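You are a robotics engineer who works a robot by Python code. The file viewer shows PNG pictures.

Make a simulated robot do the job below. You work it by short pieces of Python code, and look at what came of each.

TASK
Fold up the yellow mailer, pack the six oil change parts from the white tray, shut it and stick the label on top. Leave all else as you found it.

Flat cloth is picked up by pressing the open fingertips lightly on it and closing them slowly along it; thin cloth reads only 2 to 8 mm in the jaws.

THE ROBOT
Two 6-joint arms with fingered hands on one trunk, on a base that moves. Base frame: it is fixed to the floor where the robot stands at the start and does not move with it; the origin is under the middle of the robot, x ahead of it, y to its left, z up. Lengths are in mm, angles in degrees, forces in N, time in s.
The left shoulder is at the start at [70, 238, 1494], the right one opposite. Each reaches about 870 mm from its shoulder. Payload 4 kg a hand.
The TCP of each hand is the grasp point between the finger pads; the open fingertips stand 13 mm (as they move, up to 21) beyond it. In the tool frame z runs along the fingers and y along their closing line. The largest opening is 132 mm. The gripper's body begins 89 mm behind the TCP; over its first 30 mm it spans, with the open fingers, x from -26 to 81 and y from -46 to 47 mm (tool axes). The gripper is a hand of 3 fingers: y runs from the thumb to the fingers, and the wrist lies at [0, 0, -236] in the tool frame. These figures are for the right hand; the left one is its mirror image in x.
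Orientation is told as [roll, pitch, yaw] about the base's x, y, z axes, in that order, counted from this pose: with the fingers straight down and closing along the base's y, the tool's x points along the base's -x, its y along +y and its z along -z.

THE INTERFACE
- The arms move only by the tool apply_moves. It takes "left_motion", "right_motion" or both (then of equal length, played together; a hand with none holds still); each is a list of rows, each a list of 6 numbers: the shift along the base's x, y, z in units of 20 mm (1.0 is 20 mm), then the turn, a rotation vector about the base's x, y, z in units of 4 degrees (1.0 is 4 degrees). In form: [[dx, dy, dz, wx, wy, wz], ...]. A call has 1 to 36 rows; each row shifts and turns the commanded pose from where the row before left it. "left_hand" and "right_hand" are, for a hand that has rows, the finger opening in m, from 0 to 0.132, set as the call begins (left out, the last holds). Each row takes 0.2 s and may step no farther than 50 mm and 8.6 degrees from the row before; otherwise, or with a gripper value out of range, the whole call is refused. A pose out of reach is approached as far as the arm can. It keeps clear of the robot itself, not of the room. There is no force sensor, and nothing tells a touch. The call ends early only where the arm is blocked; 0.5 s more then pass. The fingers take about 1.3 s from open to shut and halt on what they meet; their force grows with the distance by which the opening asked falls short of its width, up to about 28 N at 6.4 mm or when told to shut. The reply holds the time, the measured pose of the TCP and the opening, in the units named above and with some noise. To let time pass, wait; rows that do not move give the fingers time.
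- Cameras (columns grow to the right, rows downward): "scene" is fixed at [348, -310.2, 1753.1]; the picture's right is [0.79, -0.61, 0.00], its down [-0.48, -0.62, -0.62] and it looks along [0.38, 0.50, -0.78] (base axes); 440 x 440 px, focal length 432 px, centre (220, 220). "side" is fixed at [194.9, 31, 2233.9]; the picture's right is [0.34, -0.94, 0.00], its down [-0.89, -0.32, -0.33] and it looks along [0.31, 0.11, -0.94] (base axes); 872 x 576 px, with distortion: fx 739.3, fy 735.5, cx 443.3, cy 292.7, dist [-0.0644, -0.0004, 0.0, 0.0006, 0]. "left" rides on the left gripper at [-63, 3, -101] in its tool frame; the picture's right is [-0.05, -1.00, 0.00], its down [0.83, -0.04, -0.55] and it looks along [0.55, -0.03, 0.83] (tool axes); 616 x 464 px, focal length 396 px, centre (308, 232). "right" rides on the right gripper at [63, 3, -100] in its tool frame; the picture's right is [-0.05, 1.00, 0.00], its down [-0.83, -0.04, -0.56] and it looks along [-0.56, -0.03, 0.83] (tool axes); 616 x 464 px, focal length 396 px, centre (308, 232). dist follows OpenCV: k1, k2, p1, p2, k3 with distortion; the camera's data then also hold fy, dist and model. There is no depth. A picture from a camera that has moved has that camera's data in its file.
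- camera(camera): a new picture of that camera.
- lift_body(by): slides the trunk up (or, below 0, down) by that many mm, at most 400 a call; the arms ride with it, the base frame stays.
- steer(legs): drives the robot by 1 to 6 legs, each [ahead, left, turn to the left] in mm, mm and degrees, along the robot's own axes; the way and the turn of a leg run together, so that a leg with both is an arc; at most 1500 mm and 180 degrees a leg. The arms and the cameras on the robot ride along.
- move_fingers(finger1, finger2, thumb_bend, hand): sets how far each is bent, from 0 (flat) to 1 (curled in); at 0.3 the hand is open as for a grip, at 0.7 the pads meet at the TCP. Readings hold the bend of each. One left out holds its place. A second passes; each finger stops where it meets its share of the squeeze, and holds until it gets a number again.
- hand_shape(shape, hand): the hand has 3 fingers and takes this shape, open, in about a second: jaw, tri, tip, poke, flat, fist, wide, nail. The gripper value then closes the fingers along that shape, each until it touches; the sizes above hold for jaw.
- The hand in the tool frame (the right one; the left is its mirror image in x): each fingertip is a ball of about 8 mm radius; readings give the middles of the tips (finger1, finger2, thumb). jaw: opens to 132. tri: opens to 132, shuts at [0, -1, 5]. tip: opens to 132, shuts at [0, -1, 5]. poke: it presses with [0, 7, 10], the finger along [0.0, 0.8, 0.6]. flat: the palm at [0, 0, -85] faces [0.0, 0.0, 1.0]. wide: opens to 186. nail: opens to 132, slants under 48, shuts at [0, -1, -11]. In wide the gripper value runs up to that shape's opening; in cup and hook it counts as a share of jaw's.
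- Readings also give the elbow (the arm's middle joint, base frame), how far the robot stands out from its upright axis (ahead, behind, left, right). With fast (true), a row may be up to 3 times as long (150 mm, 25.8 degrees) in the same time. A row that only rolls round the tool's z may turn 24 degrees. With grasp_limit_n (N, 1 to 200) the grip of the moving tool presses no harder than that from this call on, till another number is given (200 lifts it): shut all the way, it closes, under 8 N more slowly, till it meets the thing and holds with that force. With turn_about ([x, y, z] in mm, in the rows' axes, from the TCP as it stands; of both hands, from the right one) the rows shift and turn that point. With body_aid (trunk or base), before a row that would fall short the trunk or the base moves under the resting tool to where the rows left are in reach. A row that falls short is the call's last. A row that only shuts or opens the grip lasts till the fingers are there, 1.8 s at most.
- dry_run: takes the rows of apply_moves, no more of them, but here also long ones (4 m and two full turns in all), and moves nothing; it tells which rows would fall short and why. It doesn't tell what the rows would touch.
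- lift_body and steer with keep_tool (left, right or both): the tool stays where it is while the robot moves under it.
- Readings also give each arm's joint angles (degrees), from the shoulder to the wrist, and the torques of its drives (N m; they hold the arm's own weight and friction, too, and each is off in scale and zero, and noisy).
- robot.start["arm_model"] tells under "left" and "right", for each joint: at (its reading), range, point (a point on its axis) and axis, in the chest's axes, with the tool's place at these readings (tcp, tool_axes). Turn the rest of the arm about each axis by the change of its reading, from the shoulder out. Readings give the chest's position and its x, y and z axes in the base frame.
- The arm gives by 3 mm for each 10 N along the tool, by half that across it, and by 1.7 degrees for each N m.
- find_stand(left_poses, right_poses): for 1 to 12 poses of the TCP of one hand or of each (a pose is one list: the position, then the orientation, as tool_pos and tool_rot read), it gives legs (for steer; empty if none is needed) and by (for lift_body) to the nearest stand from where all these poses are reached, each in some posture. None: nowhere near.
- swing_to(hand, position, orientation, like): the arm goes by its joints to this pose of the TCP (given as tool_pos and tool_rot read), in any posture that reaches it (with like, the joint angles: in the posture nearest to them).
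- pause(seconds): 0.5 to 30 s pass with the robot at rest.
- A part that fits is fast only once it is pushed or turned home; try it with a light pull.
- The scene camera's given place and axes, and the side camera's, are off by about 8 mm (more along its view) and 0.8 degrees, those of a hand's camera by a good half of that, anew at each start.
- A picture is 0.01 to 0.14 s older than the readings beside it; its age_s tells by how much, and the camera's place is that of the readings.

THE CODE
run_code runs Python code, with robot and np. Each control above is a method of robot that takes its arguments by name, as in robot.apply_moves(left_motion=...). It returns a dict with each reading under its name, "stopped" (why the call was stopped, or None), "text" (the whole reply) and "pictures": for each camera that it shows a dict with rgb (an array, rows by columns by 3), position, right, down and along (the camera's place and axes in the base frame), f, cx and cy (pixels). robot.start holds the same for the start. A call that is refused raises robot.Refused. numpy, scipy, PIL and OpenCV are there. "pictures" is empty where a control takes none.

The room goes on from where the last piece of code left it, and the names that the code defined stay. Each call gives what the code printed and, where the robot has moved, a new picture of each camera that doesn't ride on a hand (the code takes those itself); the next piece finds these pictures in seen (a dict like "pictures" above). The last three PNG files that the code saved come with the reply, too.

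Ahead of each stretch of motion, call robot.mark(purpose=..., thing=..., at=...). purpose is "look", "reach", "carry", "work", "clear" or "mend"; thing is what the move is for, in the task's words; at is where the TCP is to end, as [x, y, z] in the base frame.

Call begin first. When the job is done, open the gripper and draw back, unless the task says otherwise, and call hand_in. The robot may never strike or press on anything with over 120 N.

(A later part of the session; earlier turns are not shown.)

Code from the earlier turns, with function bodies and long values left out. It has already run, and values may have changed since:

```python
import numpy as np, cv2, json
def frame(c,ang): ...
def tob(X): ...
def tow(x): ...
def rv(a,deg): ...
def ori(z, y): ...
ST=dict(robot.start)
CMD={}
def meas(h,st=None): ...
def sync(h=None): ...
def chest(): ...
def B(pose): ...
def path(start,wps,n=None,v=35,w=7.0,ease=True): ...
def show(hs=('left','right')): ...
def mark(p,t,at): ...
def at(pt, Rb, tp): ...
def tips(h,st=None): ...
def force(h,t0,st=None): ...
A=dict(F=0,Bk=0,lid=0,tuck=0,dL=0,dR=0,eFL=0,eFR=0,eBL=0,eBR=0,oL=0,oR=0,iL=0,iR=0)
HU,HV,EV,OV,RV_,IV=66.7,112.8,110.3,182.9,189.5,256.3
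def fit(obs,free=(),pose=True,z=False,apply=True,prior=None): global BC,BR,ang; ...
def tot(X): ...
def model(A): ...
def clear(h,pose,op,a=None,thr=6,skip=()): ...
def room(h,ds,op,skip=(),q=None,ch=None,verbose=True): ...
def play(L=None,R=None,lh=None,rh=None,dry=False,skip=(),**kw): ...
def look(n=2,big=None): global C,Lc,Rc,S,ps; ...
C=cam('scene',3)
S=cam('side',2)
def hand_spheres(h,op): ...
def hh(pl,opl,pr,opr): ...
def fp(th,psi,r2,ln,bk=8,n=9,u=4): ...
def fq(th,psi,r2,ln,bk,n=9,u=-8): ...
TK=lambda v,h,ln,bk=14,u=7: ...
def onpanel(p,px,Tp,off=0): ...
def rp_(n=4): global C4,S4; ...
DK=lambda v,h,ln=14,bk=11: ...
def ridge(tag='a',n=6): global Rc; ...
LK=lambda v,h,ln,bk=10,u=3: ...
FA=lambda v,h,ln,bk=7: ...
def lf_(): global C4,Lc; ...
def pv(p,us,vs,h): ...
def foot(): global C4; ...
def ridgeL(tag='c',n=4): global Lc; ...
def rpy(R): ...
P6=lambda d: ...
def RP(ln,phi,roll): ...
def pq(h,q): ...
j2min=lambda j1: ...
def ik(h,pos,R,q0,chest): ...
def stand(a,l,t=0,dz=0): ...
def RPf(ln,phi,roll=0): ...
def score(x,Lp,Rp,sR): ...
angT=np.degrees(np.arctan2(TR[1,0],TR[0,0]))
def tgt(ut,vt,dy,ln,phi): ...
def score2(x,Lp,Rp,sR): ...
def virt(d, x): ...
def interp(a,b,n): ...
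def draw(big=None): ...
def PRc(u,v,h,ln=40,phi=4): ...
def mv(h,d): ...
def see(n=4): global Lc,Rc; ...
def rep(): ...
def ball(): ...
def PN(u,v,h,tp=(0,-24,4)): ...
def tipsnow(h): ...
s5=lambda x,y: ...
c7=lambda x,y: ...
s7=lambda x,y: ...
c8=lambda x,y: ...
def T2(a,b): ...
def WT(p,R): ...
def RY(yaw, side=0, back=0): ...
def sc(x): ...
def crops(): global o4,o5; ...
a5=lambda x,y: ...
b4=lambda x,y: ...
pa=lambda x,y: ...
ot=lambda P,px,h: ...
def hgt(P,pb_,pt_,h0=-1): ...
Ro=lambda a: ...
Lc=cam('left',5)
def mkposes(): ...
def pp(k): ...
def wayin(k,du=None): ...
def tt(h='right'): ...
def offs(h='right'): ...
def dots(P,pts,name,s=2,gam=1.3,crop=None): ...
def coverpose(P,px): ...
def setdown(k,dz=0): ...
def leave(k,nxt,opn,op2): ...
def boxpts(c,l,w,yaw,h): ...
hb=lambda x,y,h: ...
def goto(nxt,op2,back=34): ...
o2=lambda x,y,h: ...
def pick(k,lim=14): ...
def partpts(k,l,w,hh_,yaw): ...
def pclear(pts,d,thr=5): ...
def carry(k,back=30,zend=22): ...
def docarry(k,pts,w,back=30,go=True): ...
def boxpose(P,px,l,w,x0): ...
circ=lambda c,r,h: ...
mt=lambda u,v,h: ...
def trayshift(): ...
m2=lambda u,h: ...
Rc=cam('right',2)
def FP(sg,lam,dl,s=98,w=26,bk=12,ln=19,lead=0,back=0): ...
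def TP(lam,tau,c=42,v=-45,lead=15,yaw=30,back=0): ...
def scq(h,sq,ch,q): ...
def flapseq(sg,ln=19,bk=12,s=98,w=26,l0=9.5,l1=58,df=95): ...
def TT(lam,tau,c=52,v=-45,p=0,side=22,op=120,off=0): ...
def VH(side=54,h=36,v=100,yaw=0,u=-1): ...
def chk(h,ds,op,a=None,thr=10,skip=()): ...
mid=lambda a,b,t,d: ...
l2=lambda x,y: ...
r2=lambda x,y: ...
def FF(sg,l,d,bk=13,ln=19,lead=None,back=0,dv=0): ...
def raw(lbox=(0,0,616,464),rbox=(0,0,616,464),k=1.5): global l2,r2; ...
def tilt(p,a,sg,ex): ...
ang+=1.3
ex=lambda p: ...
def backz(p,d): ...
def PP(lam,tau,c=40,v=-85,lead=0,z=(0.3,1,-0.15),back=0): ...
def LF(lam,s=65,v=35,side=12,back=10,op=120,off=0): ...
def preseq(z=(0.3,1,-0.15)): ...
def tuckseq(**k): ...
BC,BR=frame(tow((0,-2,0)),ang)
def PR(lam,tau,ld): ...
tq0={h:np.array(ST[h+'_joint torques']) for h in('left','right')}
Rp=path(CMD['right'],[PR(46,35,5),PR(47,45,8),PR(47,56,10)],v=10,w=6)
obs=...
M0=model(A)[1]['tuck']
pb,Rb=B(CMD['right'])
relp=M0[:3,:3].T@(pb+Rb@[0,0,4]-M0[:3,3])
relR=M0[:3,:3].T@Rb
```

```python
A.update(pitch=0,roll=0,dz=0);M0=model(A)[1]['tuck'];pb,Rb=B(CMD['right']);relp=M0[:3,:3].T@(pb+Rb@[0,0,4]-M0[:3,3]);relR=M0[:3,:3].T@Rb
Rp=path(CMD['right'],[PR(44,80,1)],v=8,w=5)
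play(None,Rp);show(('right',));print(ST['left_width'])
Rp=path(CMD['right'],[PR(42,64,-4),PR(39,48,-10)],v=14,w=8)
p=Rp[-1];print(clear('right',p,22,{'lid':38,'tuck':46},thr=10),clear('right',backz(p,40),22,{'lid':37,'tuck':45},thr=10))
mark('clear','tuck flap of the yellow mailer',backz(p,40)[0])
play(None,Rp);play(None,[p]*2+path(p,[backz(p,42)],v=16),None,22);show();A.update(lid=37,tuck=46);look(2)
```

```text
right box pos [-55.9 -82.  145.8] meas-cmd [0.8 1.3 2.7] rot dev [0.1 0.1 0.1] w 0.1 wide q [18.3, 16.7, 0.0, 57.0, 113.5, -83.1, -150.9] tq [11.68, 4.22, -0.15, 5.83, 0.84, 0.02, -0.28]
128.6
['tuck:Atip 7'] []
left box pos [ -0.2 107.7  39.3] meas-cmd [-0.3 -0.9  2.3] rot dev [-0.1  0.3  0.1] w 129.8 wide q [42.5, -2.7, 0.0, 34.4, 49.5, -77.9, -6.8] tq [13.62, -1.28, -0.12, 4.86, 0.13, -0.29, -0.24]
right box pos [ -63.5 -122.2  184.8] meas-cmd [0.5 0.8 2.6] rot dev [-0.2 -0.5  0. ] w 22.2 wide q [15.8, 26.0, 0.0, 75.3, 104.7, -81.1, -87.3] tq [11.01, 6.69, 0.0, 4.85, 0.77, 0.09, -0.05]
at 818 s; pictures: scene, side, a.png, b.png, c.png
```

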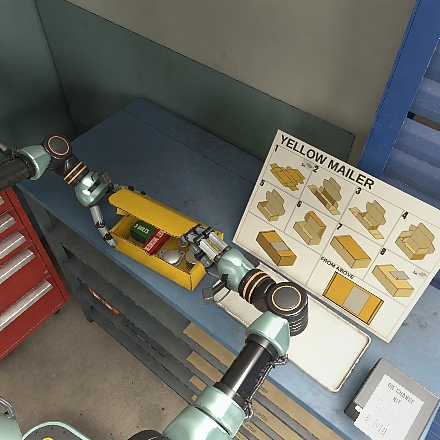

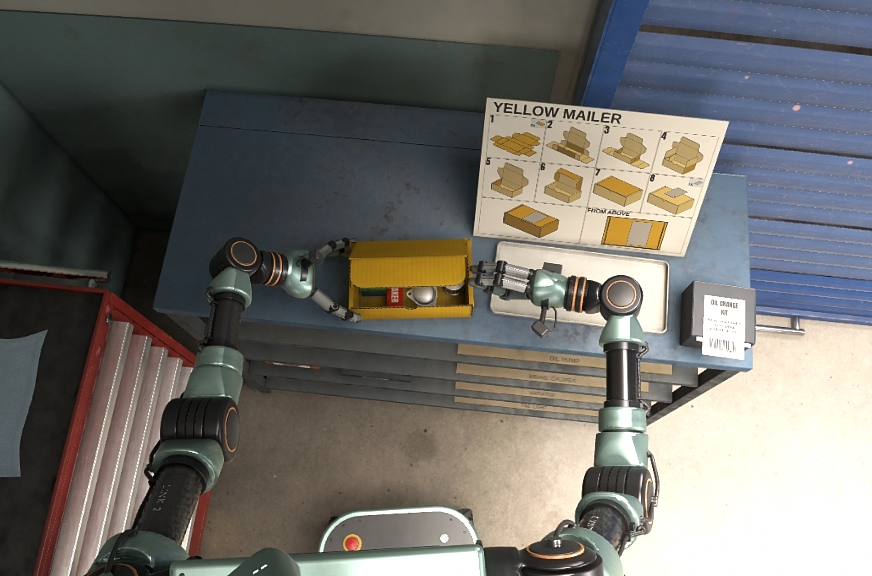

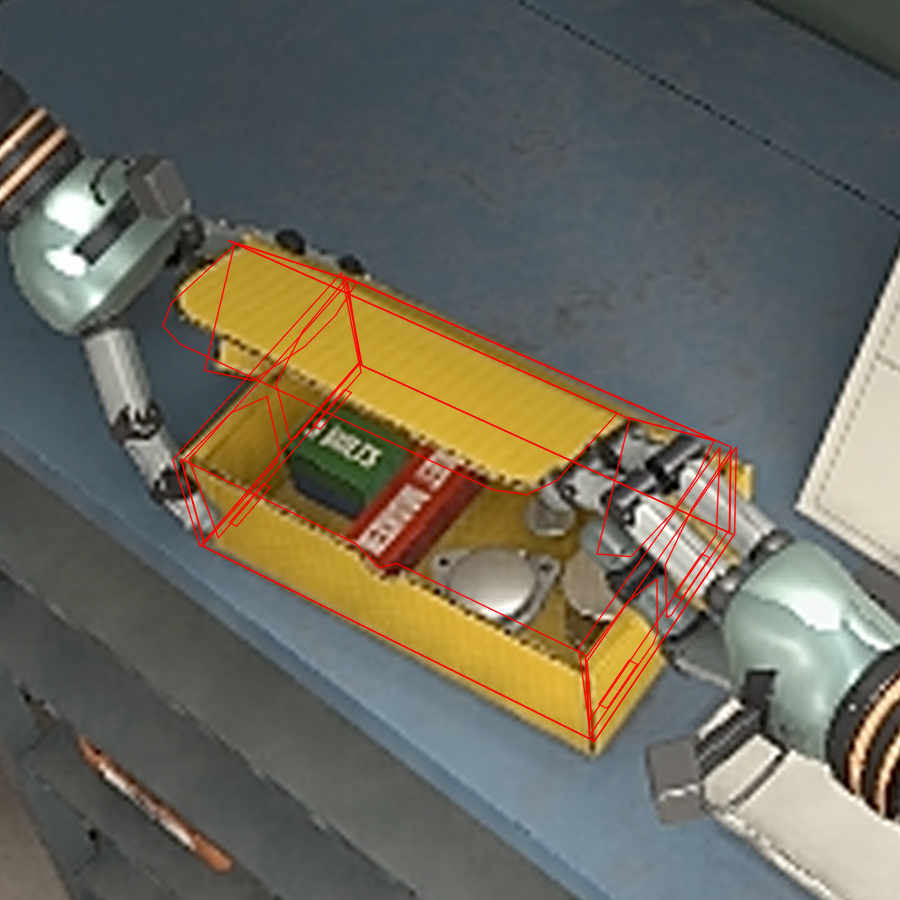

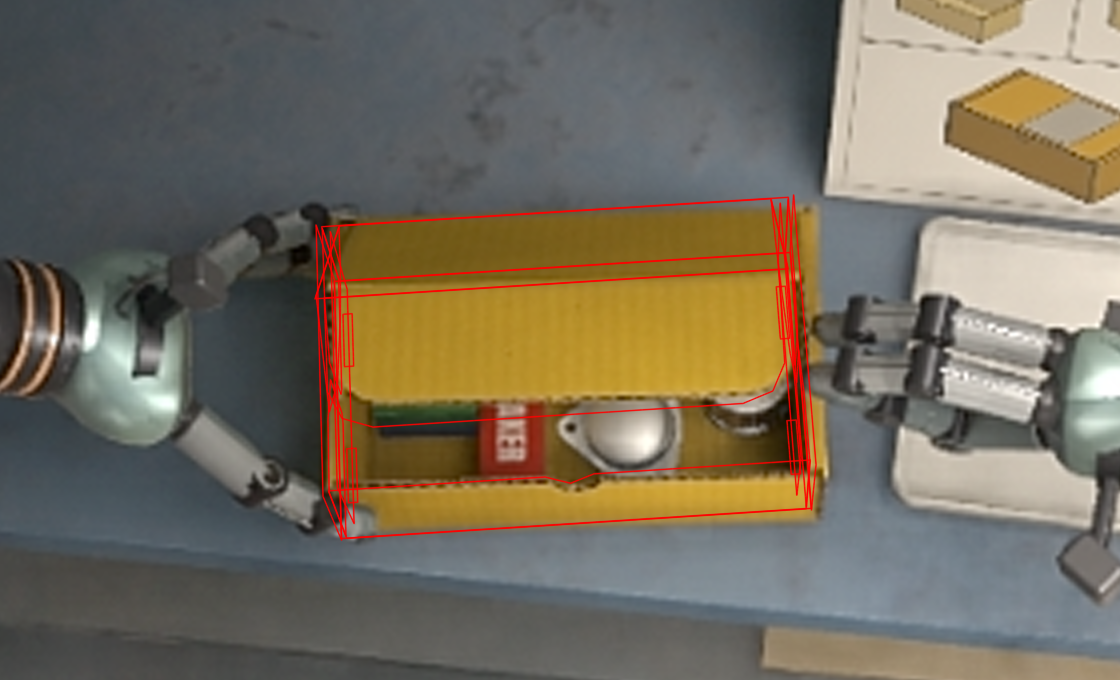

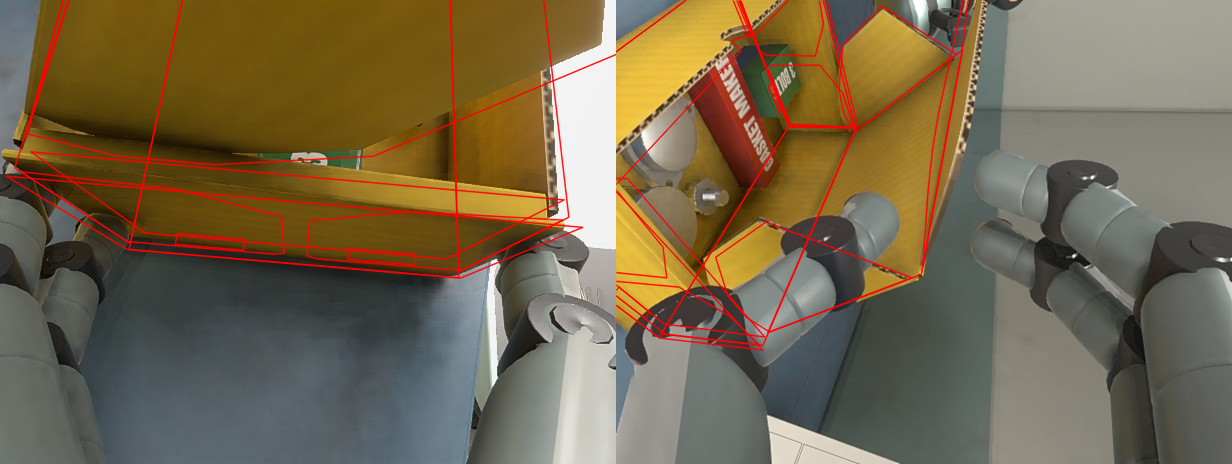

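```python
print(tips('left').round(1),ST['left_bend'],ST['left_width']);raw((0,0,616,400),(0,0,400,400),1.6)
```

```text
[[ 77.8 101.8  46. ]
 [ 65.4 113.2  25. ]
 [-71.2 100.6  37.4]] [0.26, 0.35, 0.31] 129.8
at 818 s; pictures: a.png, b.png, c.png
```

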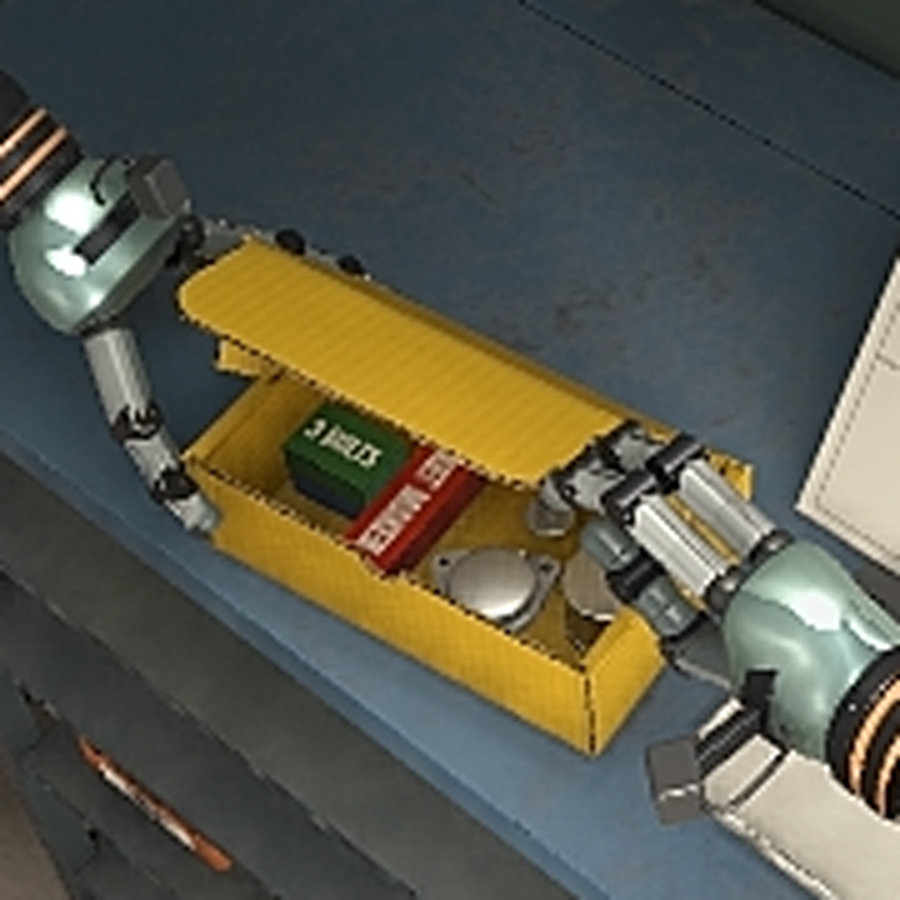

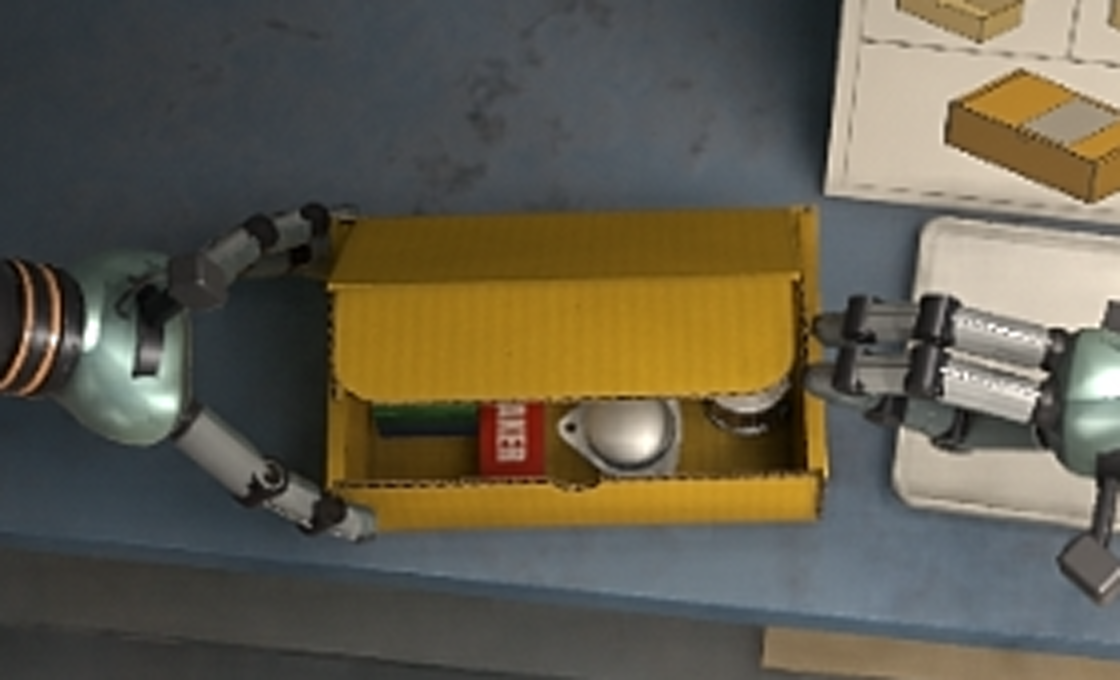

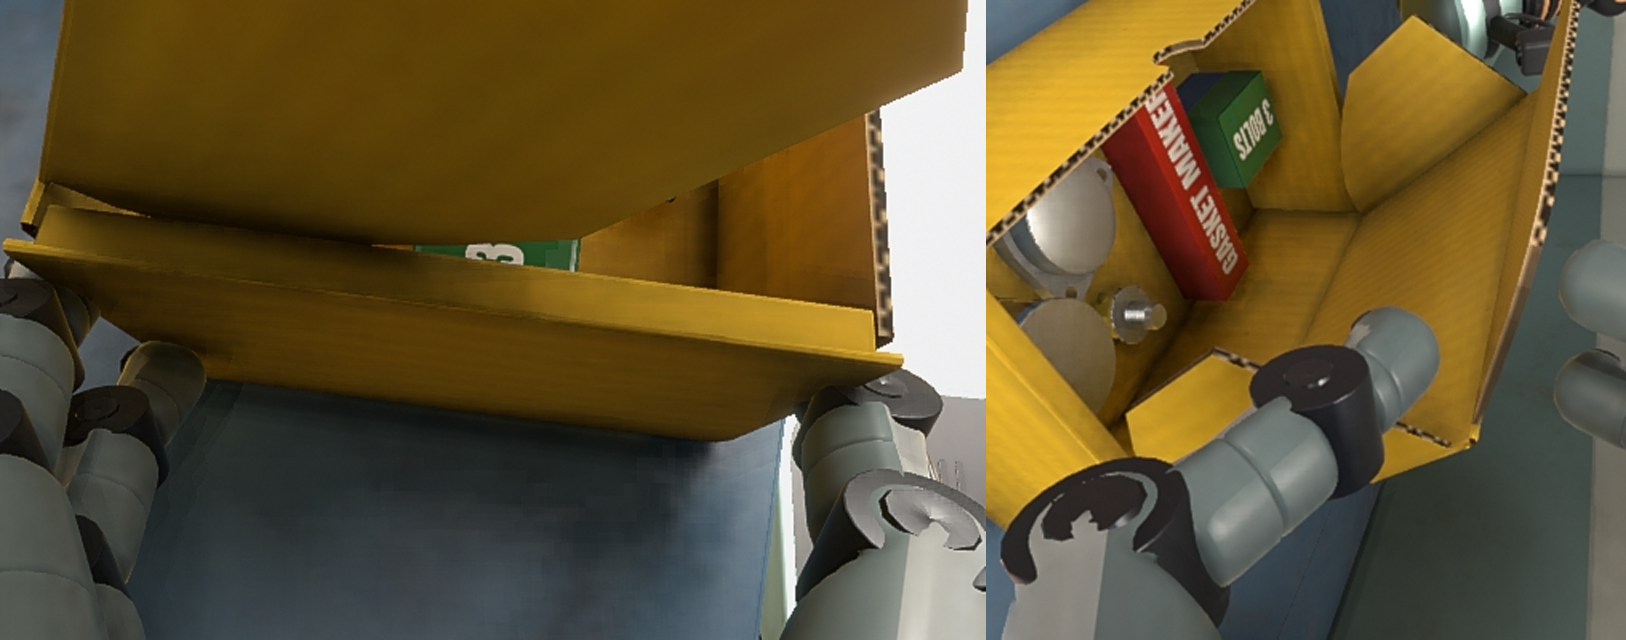

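```python
obs=[(S,'Bk',(136.2,-EV,-1),b4(810,209)),(S,'F',(-136.2,EV,-1),b4(337,488)),(S,'F',(-136.2,-EV,-1),b4(820,477)),(S,'lid',(264.5,102,-1),b4(329,285)),(S,'lid',(264.5,-102,-1),b4(803,276)),(S,'tuck',(328,78,-1),b4(378,402)),(S,'tuck',(328,-78,-1),b4(750,394)),(S,'F',(-136.2,11.2,-1),b4(553,481)),(S,'F',(-136.2,-11.2,-1),b4(599,480)),
(C,'F',(-136.2,EV,-1),a5(190,461)),(C,'F',(-136.2,-EV,-1),a5(584,674)),(C,'base',(-HU,-HV,-2),a5(593,756)),(C,'lid',(264.5,102,-1),a5(248,237)),(C,'tuck',(328,78,-1),a5(197,323)),(C,'dL',(237.6,162),a5(218,370)),
(Lc,'F',(-136.2,EV,-1),l2(885,340)),(Lc,'oL',(67.5,OV,-2),l2(4,247)),(Lc,'oL',(-67.5,OV,-2),l2(903,362)),(Lc,'Bk',(136.2,EV,-1),l2(27,226)),
(Rc,'dL',(259,102),r2(1527,95)),(Rc,'dL',(237.6,162),r2(1414,17)),(Rc,'lid',(264.5,-102,-1),r2(1473,443)),(Rc,'dR',(259,-102,-1),r2(1448,443)),(Rc,'dR',(237.6,-162,-1),r2(1217,352)),(Rc,'F',(-136.2,-11.2,-1),r2(1169,73)),(Rc,'F',(-136.2,11.2,-1),r2(1203,44))]
fit(obs,('lid','tuck','F','pitch','roll','dz'));draw();print(tot(BC),ang-angT);print(model(A)[0]['base'].round(1));print(tips('left').round(1))
```

```text
Bk (136.2, -110.3, -1) [-1.2 -0.1]; F (-136.2, 110.3, -1) [-0.6  0.3]; F (-136.2, -110.3, -1) [-1.  -0.1]; lid (264.5, 102, -1) [-1.  1.]; lid (264.5, -102, -1) [-1.   0.1]; tuck (328, 78, -1) [-1.   0.8]; tuck (328, -78, -1) [-0.6  0.3]; F (-136.2, 11.2, -1) [-0.6  0.7]; F (-136.2, -11.2, -1) [0.1 0.6]; F (-136.2, 110.3, -1) [-0.4  0.3]; F (-136.2, -110.3, -1) [-0.6 -0.3]; base (-66.7, -112.8, -2) [-0.1  0.5]; lid (264.5, 102, -1) [-1.1  0.2]; tuck (328, 78, -1) [-2.2 -1.1]; dL (237.6, 162) [-0.9 -0.2]; F (-136.2, 110.3, -1) [ 0.4 -1.4]; oL (67.5, 182.9, -2) [5.5 1. ]; oL (-67.5, 182.9, -2) [-0.1  2.4]; Bk (136.2, 110.3, -1) [-1.8 -1.5]; dL (259, 102) [1.2 2. ]; dL (237.6, 162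) [-2.   0.7]; lid (264.5, -102, -1) [0.1 0.3]; dR (259, -102, -1) [4.  4.8]; dR (237.6, -162, -1) [-3.6 -0.6]; F (-136.2, -11.2, -1) [0.5 0.4]; F (-136.2, 11.2, -1) [-1.1  1. ]; 
shift [-1.6 -5.1 -2.3 -0. ] {'lid': 35.5, 'tuck': 35.8, 'F': 91.8, 'pitch': 0.6, 'roll': -0.1, 'dz': -2.0}
[ -73.  -171.8   -0. ] 7.62675660475043
[[ -66.7 -112.8   -2.5]
 [  66.7 -112.8   -1. ]
 [  66.7  112.8   -1.5]
 [ -66.7  112.8   -3. ]]
[[ 75.  110.1  46. ]
 [ 62.2 121.   25. ]
 [-73.8 102.8  37.4]]
at 818 s; pictures: a.png, b.png, c.png
```

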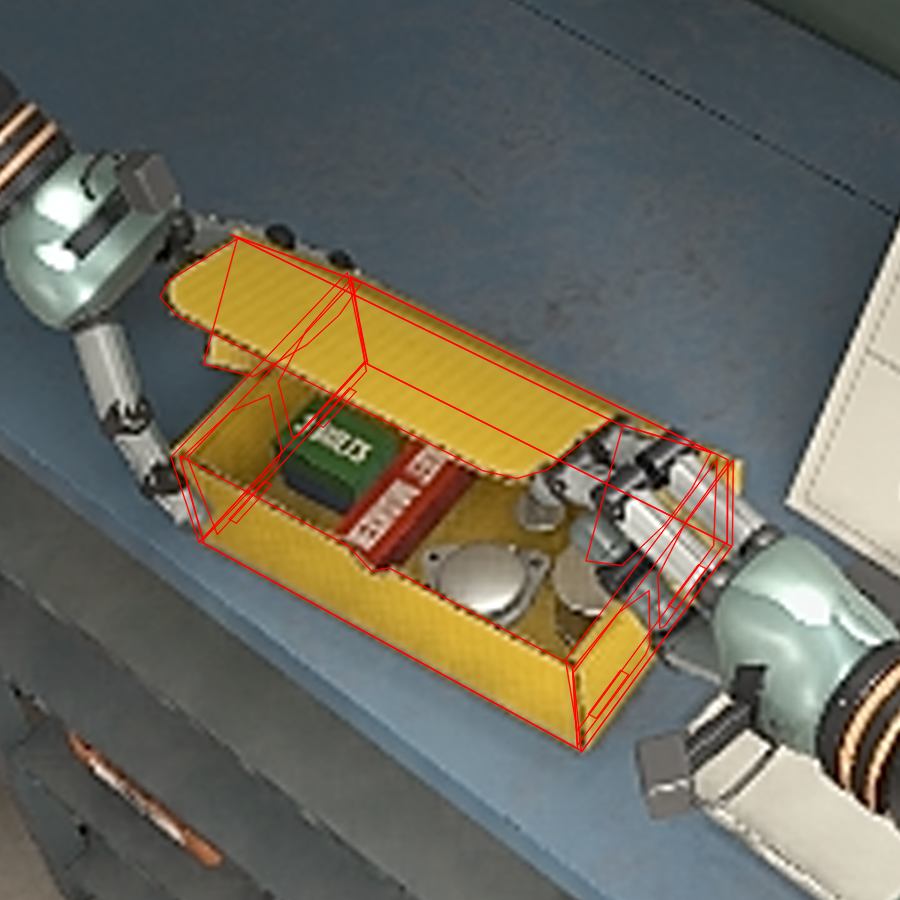

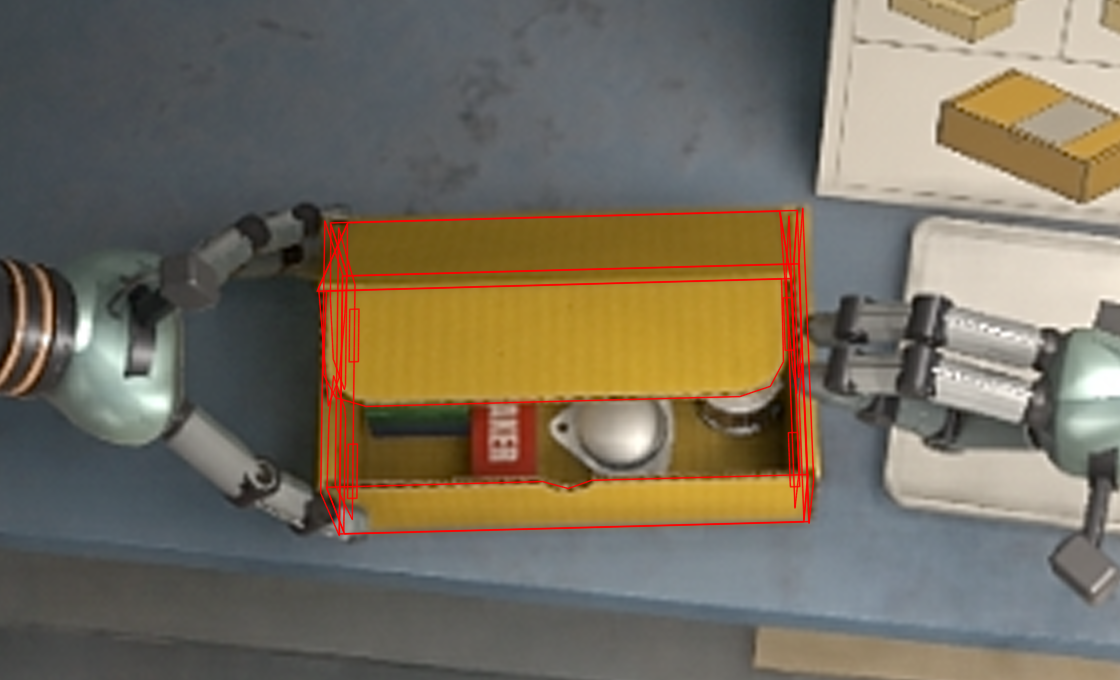

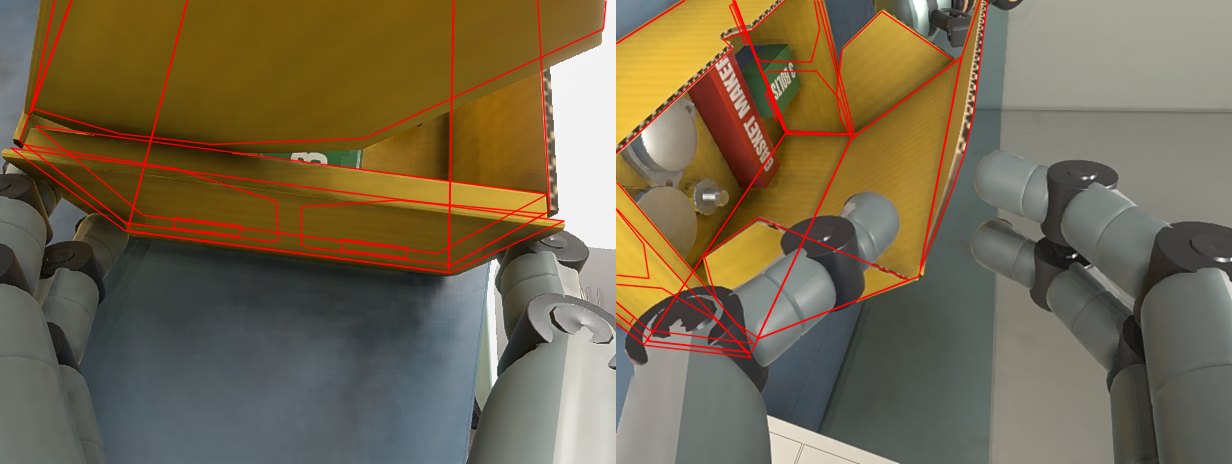

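```python
A.update(pitch=0,roll=0,dz=0);print(tob(np.array(ST['chest position'])))
OP=76
def TT(lam,tau,c=52,v=0,p=0,side=28,off=0,op=OP):
    _,T=model({**A,'lid':lam,'tuck':tau});M=T['tuck'];P=(M@[264.5+c,v,-2-9-off,1])[:3]
    R=rv((0,-1,0),p)@ori((0,np.sin(np.radians(side)),-np.cos(np.radians(side))),(1,0,0));return at(P,R,(0,-(op/2+9),4.7))
def fing(pose,lam,op=OP):
    pb,Rb=B(pose);M=model({**A,'lid':lam})[1]['lid'];X=np.array([[12,op/2+8,4.7],[-12,op/2+8,4.7]])@Rb.T+pb
    Y=(X-M[:3,3])@M[:3,:3];return np.c_[Y[:,0]-135.8,-Y[:,2]-10].round(1)
way=[(35.5,36,53,-8),(46,48,52,0),(52,64,50,12),(54,80,48,20),(55,95,45,24),(56,110,42,24)]
qr=np.array([50,-5,0,55,20,-100,5.])
for v,side in[(0,28),(10,32),(-15,26)]:
    o,Q=scq('right',[TT(*w[:3],v=v,p=w[3],side=side) for w in way]+[TT(66,105,42,v=v,p=12,side=side)],chest(),qr);print(v,side,o,Q[0],Q[-1])
for w in way:
    p=TT(*w[:3],p=w[3]);print(w,B(p)[0].round(),fing(p,w[0]).tolist(),clear('right',p,OP,{'lid':w[0],'tuck':w[1]},thr=9),hh(meas('left'),130,p,OP))
for l,t in[(56,110),(61,108),(66,105)]:
    for pp in(0,5,10,15):print(l,t,pp,fing(TT(l,t,42,p=pp),l).tolist(),clear('right',TT(l,t,42,p=pp),OP,{'lid':l,'tuck':t},thr=6))
    print(model({**A,'lid':l,'tuck':t})[0]['tuck'][3].round(1),model(A)[0]['F'][1].round(1))
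```

```text
[-617.9   63.2  508.4]
0 28 [2, 4, 4, 2, 2, 2, 5] [  49.   -5.    0.   62.   28. -113.   18.] [ 26.  -6.   0.  81.  21. -93.   5.]
10 32 [4, 6, 5, 3, 3, 3, 6] [  48.   -4.    0.   62.   32. -111.   19.] [ 26.  -5.   0.  80.  26. -92.   4.]
-15 26 [0, 3, 5, 3, 3, 3, 6] [  49.   -4.    0.   62.   27. -115.   17.] [ 26.  -5.   0.  82.  20. -94.   5.]
(35.5, 36, 53, -8) [ -8.  -2. 199.] [[118.1, 39.1], [109.9, 31.3]] ['tuck:Ttip -0'] (123, 'cam', 'Atip')
(46, 48, 52, 0) [-32.  -2. 170.] [[108.7, 27.4], [100.9, 19.3]] ['tuck:Ttip -0'] (114, 'cam', 'Atip')
(52, 64, 50, 12) [-39.  -2. 150.] [[105.0, 24.7], [96.4, 17.5]] ['tuck:Ttip 0'] (113, 'cam', 'Atip')
(54, 80, 48, 20) [-37.  -2. 139.] [[100.5, 24.9], [91.2, 18.6]] ['tuck:Ttip 0'] (113, 'cam', 'Atip')
(55, 95, 45, 24) [-30.  -2. 132.] [[92.7, 26.8], [83.0, 21.0]] ['tuck:Ttip -0'] (109, 'Ttip', 'Ttip')
(56, 110, 42, 24) [-20.  -2. 126.] [[80.2, 28.6], [70.6, 22.7]] ['tuck:Ttip 0'] (106, 'Ttip', 'Ttip')
56 110 0 [[50.7, 3.4], [44.4, -5.9]] ['lid:Btip -6', 'tuck:Ttip 0']
56 110 5 [[55.9, 9.7], [48.9, 0.9]] ['lid:Btip 1', 'tuck:Ttip 0']
56 110 10 [[61.7, 15.4], [53.9, 7.3]] ['tuck:Ttip 0']
56 110 15 [[67.9, 20.7], [59.4, 13.3]] ['tuck:Ttip -0']
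[-55.4 -78.   79.5] [ -64.5 -110.3   69.5]
61 108 0 [[47.6, -3.3], [42.1, -13.2]] ['lid:B2 -9', 'tuck:Ttip -0']
61 108 5 [[52.2, 3.3], [45.9, -6.0]] ['lid:Btip -6', 'tuck:Ttip 0']
61 108 10 [[57.5, 9.6], [50.4, 0.8]] ['lid:Btip 1', 'tuck:Ttip 0']
61 108 15 [[63.2, 15.3], [55.4, 7.2]] ['tuck:Ttip -0']
[-58.  -78.   69.2] [ -64.5 -110.3   69.5]
66 105 0 [[45.8, -10.4], [41.2, -20.7]] ['lid:B2 -8', 'tuck:Ttip 0']
66 105 5 [[49.8, -3.4], [44.4, -13.3]] ['lid:B2 -9', 'tuck:Ttip 0']
66 105 10 [[54.5, 3.3], [48.2, -6.1]] ['lid:Btip -6', 'tuck:Ttip 0']
66 105 15 [[59.7, 9.5], [52.6, 0.7]] ['lid:Btip 1', 'tuck:Ttip -0']
[-60.8 -78.   58.7] [ -64.5 -110.3   69.5]
at 818 s; pictures: none, as the robot has not moved
```

```python
sync('right')
kw=dict(v=5,side=32)
h0=TT(35.5,36,53,p=0,off=14,**kw)
m1=mid(CMD['right'],h0,.25,(0,-32,38));m2=mid(CMD['right'],h0,.65,(0,-5,32))
Rp=path(CMD['right'],[m1,m2,h0],v=26,w=7.5);print(len(Rp),[B(x)[0].round() for x in(m1,m2,h0)])
chk('right',Rp[:2],40,thr=10);chk('right',Rp[2:],OP,thr=12);play([CMD['left']],Rp,dry=True)
```

```text
14 [array([ -44., -121.,  231.]), array([-22., -45., 239.]), array([ -3.,   3., 218.])]
right []
right [(2, ['tuck:Ttip 7']), (3, ['tuck:Ttip -4']), (4, ['tuck:Ttip -2']), (5, ['tuck:Ttip 3']), (6, ['tuck:Ttip 9']), (7, ['tuck:Ttip 9']), (8, ['tuck:Ttip 10']), (9, ['tuck:Ttip 11'])]
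left room {}
right room {}
left rows 14 ik err 0.0 margin 14 maxstep 3 end q [ 44.  -3.   0.  32.  50. -77.  -8.] []
right rows 14 ik err 0.0 margin 4 maxstep 12 end q [  45.   -4.    0.   73.   31. -111.   18.] []
every row is in reach
at 818 s; pictures: scene, side
```

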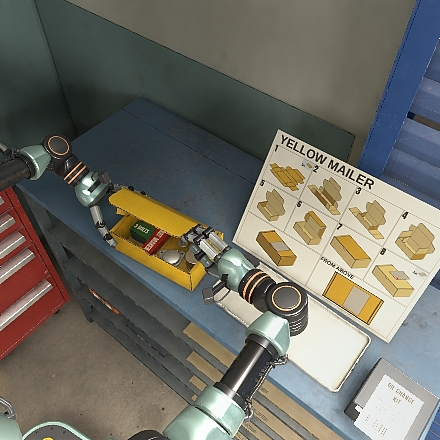

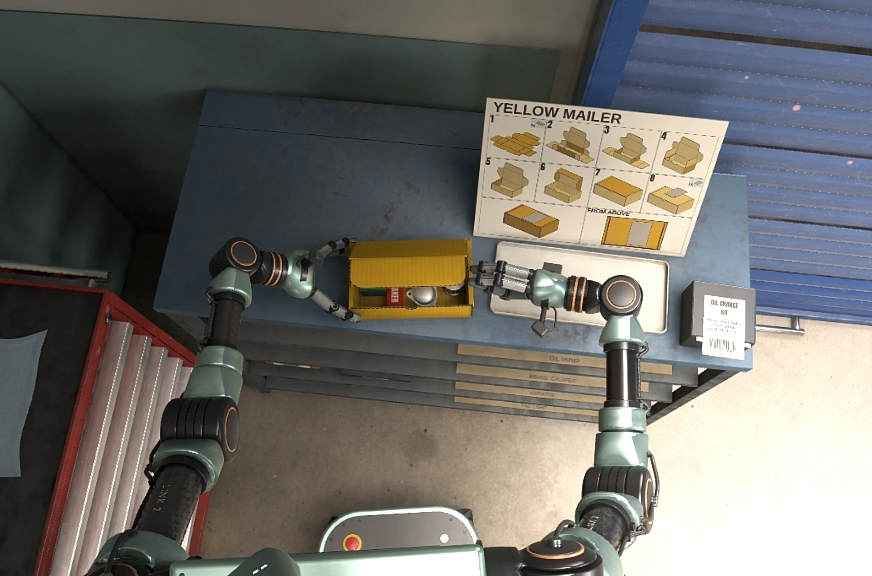

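```python
m1=mid(CMD['right'],h0,.3,(0,-48,46));m2=mid(CMD['right'],h0,.62,(0,-12,42))
Rp=path(CMD['right'],[m1,m2,h0],v=26,w=7.5);print(len(Rp),[B(x)[0].round() for x in(m1,m2,h0)])
chk('right',Rp[:2],40,thr=10);chk('right',Rp[2:],OP,thr=14);print(scq('right',Rp,chest(),np.array(ST['right_joint angles']))[0]);ok=play([CMD['left']],Rp,dry=True)
if ok and not any(clear('right',p,OP,thr=9) for p in Rp[2:]):
    mark('reach','tuck flap of the yellow mailer',h0[0]);play([CMD['left']],Rp,126,OP);show();print(tips('left').round(1),ST['left_bend']);look(2)
```

```text
14 [array([ -41., -131.,  241.]), array([-24., -56., 248.]), array([ -3.,   3., 218.])]
right []
right [(3, ['tuck:Ttip 12']), (4, ['tuck:Ttip 8']), (5, ['tuck:Ttip 12']), (8, ['tuck:Ttip 14']), (9, ['tuck:Ttip 14']), (10, ['tuck:Ttip 14']), (11, ['tuck:Ttip 14'])]
[28, 31, 33, 34, 34, 30, 25, 20, 15, 11, 8, 6, 4, 4]
left room {}
right room {}
left rows 14 ik err 0.0 margin 14 maxstep 3 end q [ 44.  -3.   0.  32.  50. -77.  -8.] []
right rows 14 ik err 0.0 margin 4 maxstep 12 end q [  45.   -4.    0.   73.   31. -111.   18.] []
every row is in reach
at 818 s; pictures: scene, side
```

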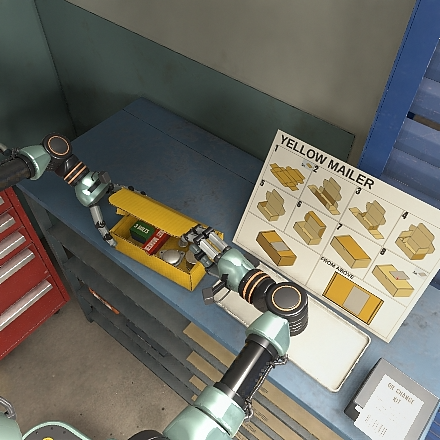

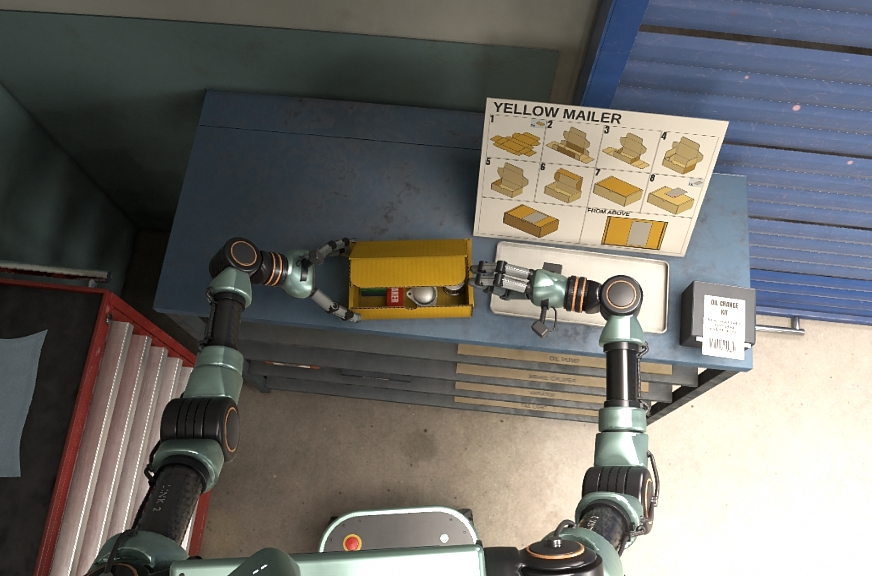

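```python
m1=mid(CMD['right'],h0,.3,(0,-50,49))
Rp=path(CMD['right'],[m1,m2,h0],v=26,w=7.5)
mark('reach','tuck flap of the yellow mailer',h0[0]);play([CMD['left']],Rp,126,OP);show();print(tips('left').round(1),ST['left_bend'],tips('right').round(1),ST['right_fingertips']);look(2)
```

```text
left box pos [ -2.8 113.   39.3] meas-cmd [ 0.2 -0.6  2.3] rot dev [-0.2  0.2  0.2] w 130.0 wide q [42.1, -2.7, 0.0, 35.1, 49.4, -77.9, -6.6] tq [13.71, -0.53, -0.13, 4.55, 0.16, -0.3, -0.23]
right box pos [ -0.6   2.6 216. ] meas-cmd [ 2.8  0.1 -2.4] rot dev [ 0.3  0.1 -0.1] w 75.7 wide q [44.1, -3.7, 0.0, 73.0, 32.0, -110.9, 17.9] tq [15.65, -1.33, -0.1, 5.35, 0.24, 0.28, -0.04]
[[ 75.7 109.6  45.5]
 [ 62.6 121.4  25.2]
 [-73.2 102.4  36.4]] [0.27, 0.35, 0.31] [[ 45.4  15.9 218.4]
 [ 45.3  -5.3 205. ]
 [-47.7   4.6 212.3]] [[12.6, 45.9, 5.1], [-12.5, 45.9, 5.1], [-0.4, -47.1, 4.2]]
at 821 s; pictures: scene, side, a.png, b.png, c.png
```

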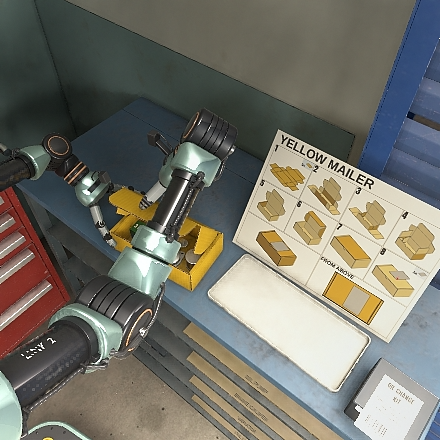

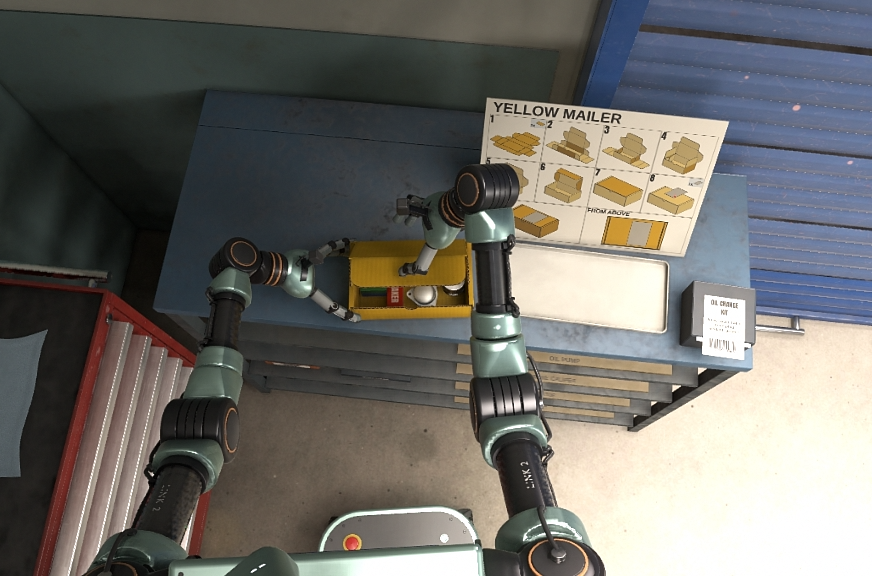

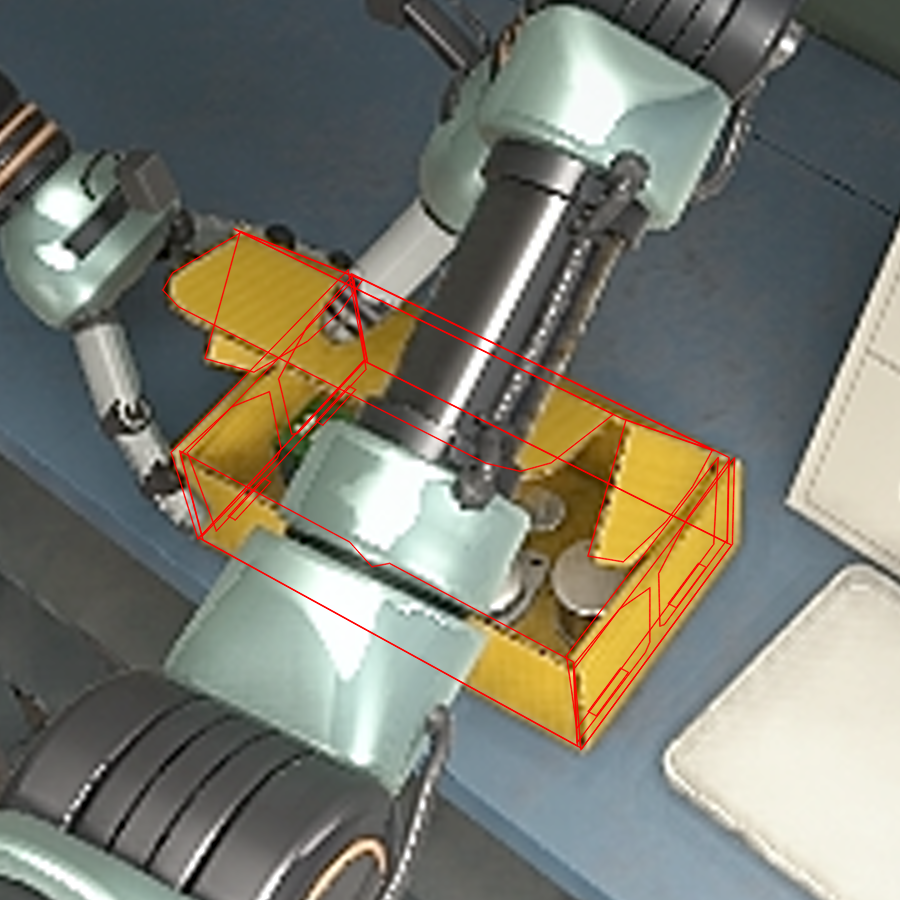

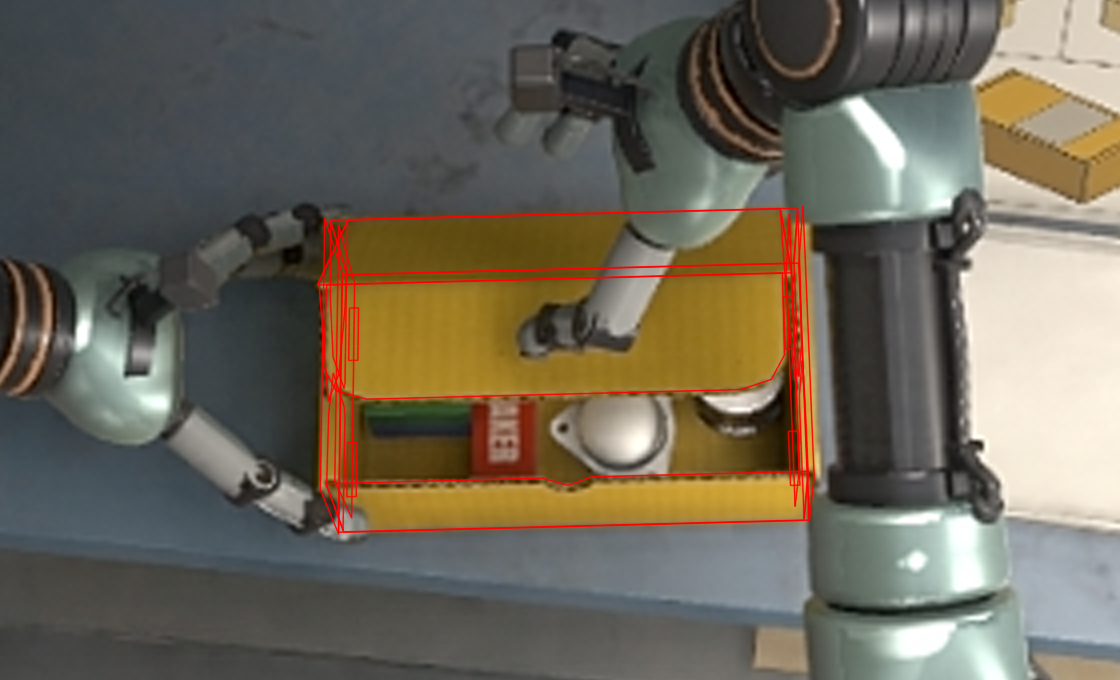

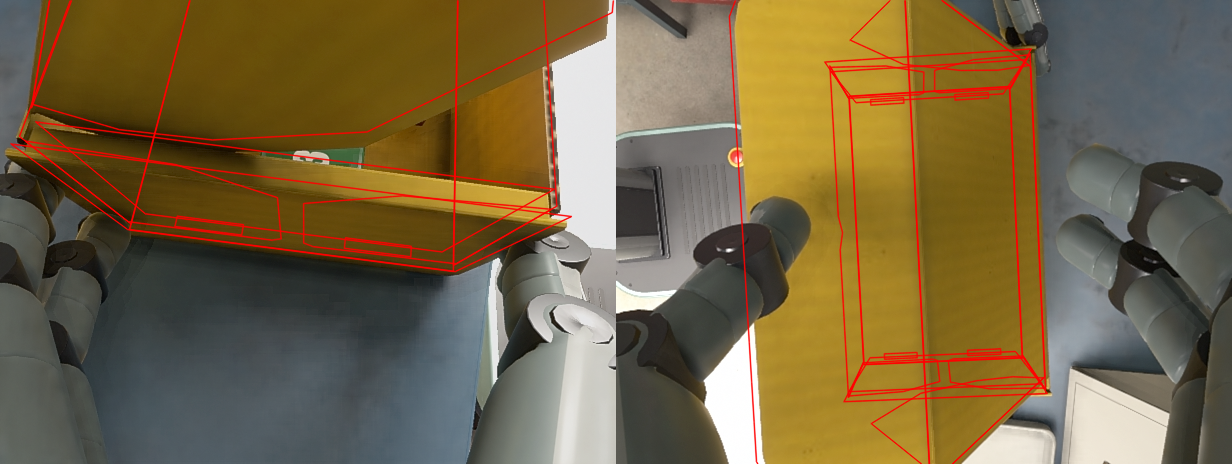

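```python
sync('right');tq0={h:np.array(ST[h+'_joint torques']) for h in('left','right')}
way=[(35,36,53,0,0),(45,47,52,3,-1),(50,63,50,12,-2),(52,81,48,20,-3)]
ws=[TT(l,t,c,p=p,off=o,**kw) for l,t,c,p,o in way]
Rp=path(CMD['right'],ws,v=13,w=5);print(len(Rp))
mark('work','tuck flap of the yellow mailer',ws[-1][0]);play(None,Rp);show();print(tips('left').round(1),tips('right').round(1),ST['right_fingertips'],BR.T@force('right',tq0['right']))
A.update(lid=52,tuck=81);look(2)
```

```text
9
left box pos [ -2.9 113.2  39.3] meas-cmd [ 0.  -0.5  2.3] rot dev [-0.2  0.2  0.2] w 130.1 wide q [42.4, -2.7, 0.0, 34.5, 49.5, -77.7, -6.8] tq [12.74, -0.82, -0.13, 4.92, 0.05, -0.7, -0.2]
right box pos [-37.7   4.5 142.9] meas-cmd [-5.2  2.   1.7] rot dev [-0.1  0.2  0.2] w 76.7 wide q [20.6, -6.1, 0.0, 95.5, 25.2, -94.7, 4.0] tq [11.76, -1.67, -0.06, 5.29, -0.19, 1.07, -0.12]
[[ 75.6 109.7  45.5]
 [ 62.4 121.6  25.2]
 [-73.4 102.6  36.4]] [[  4.6  18.1 160.7]
 [  9.2  -3.2 148.2]
 [-82.4   5.7 122.8]] [[12.6, 45.9, 5.1], [-12.5, 45.9, 5.1], [-0.8, -48.9, 3.9]] [-5.7 -1.2  7.1]
at 824 s; pictures: scene, side, a.png, b.png, c.png
```

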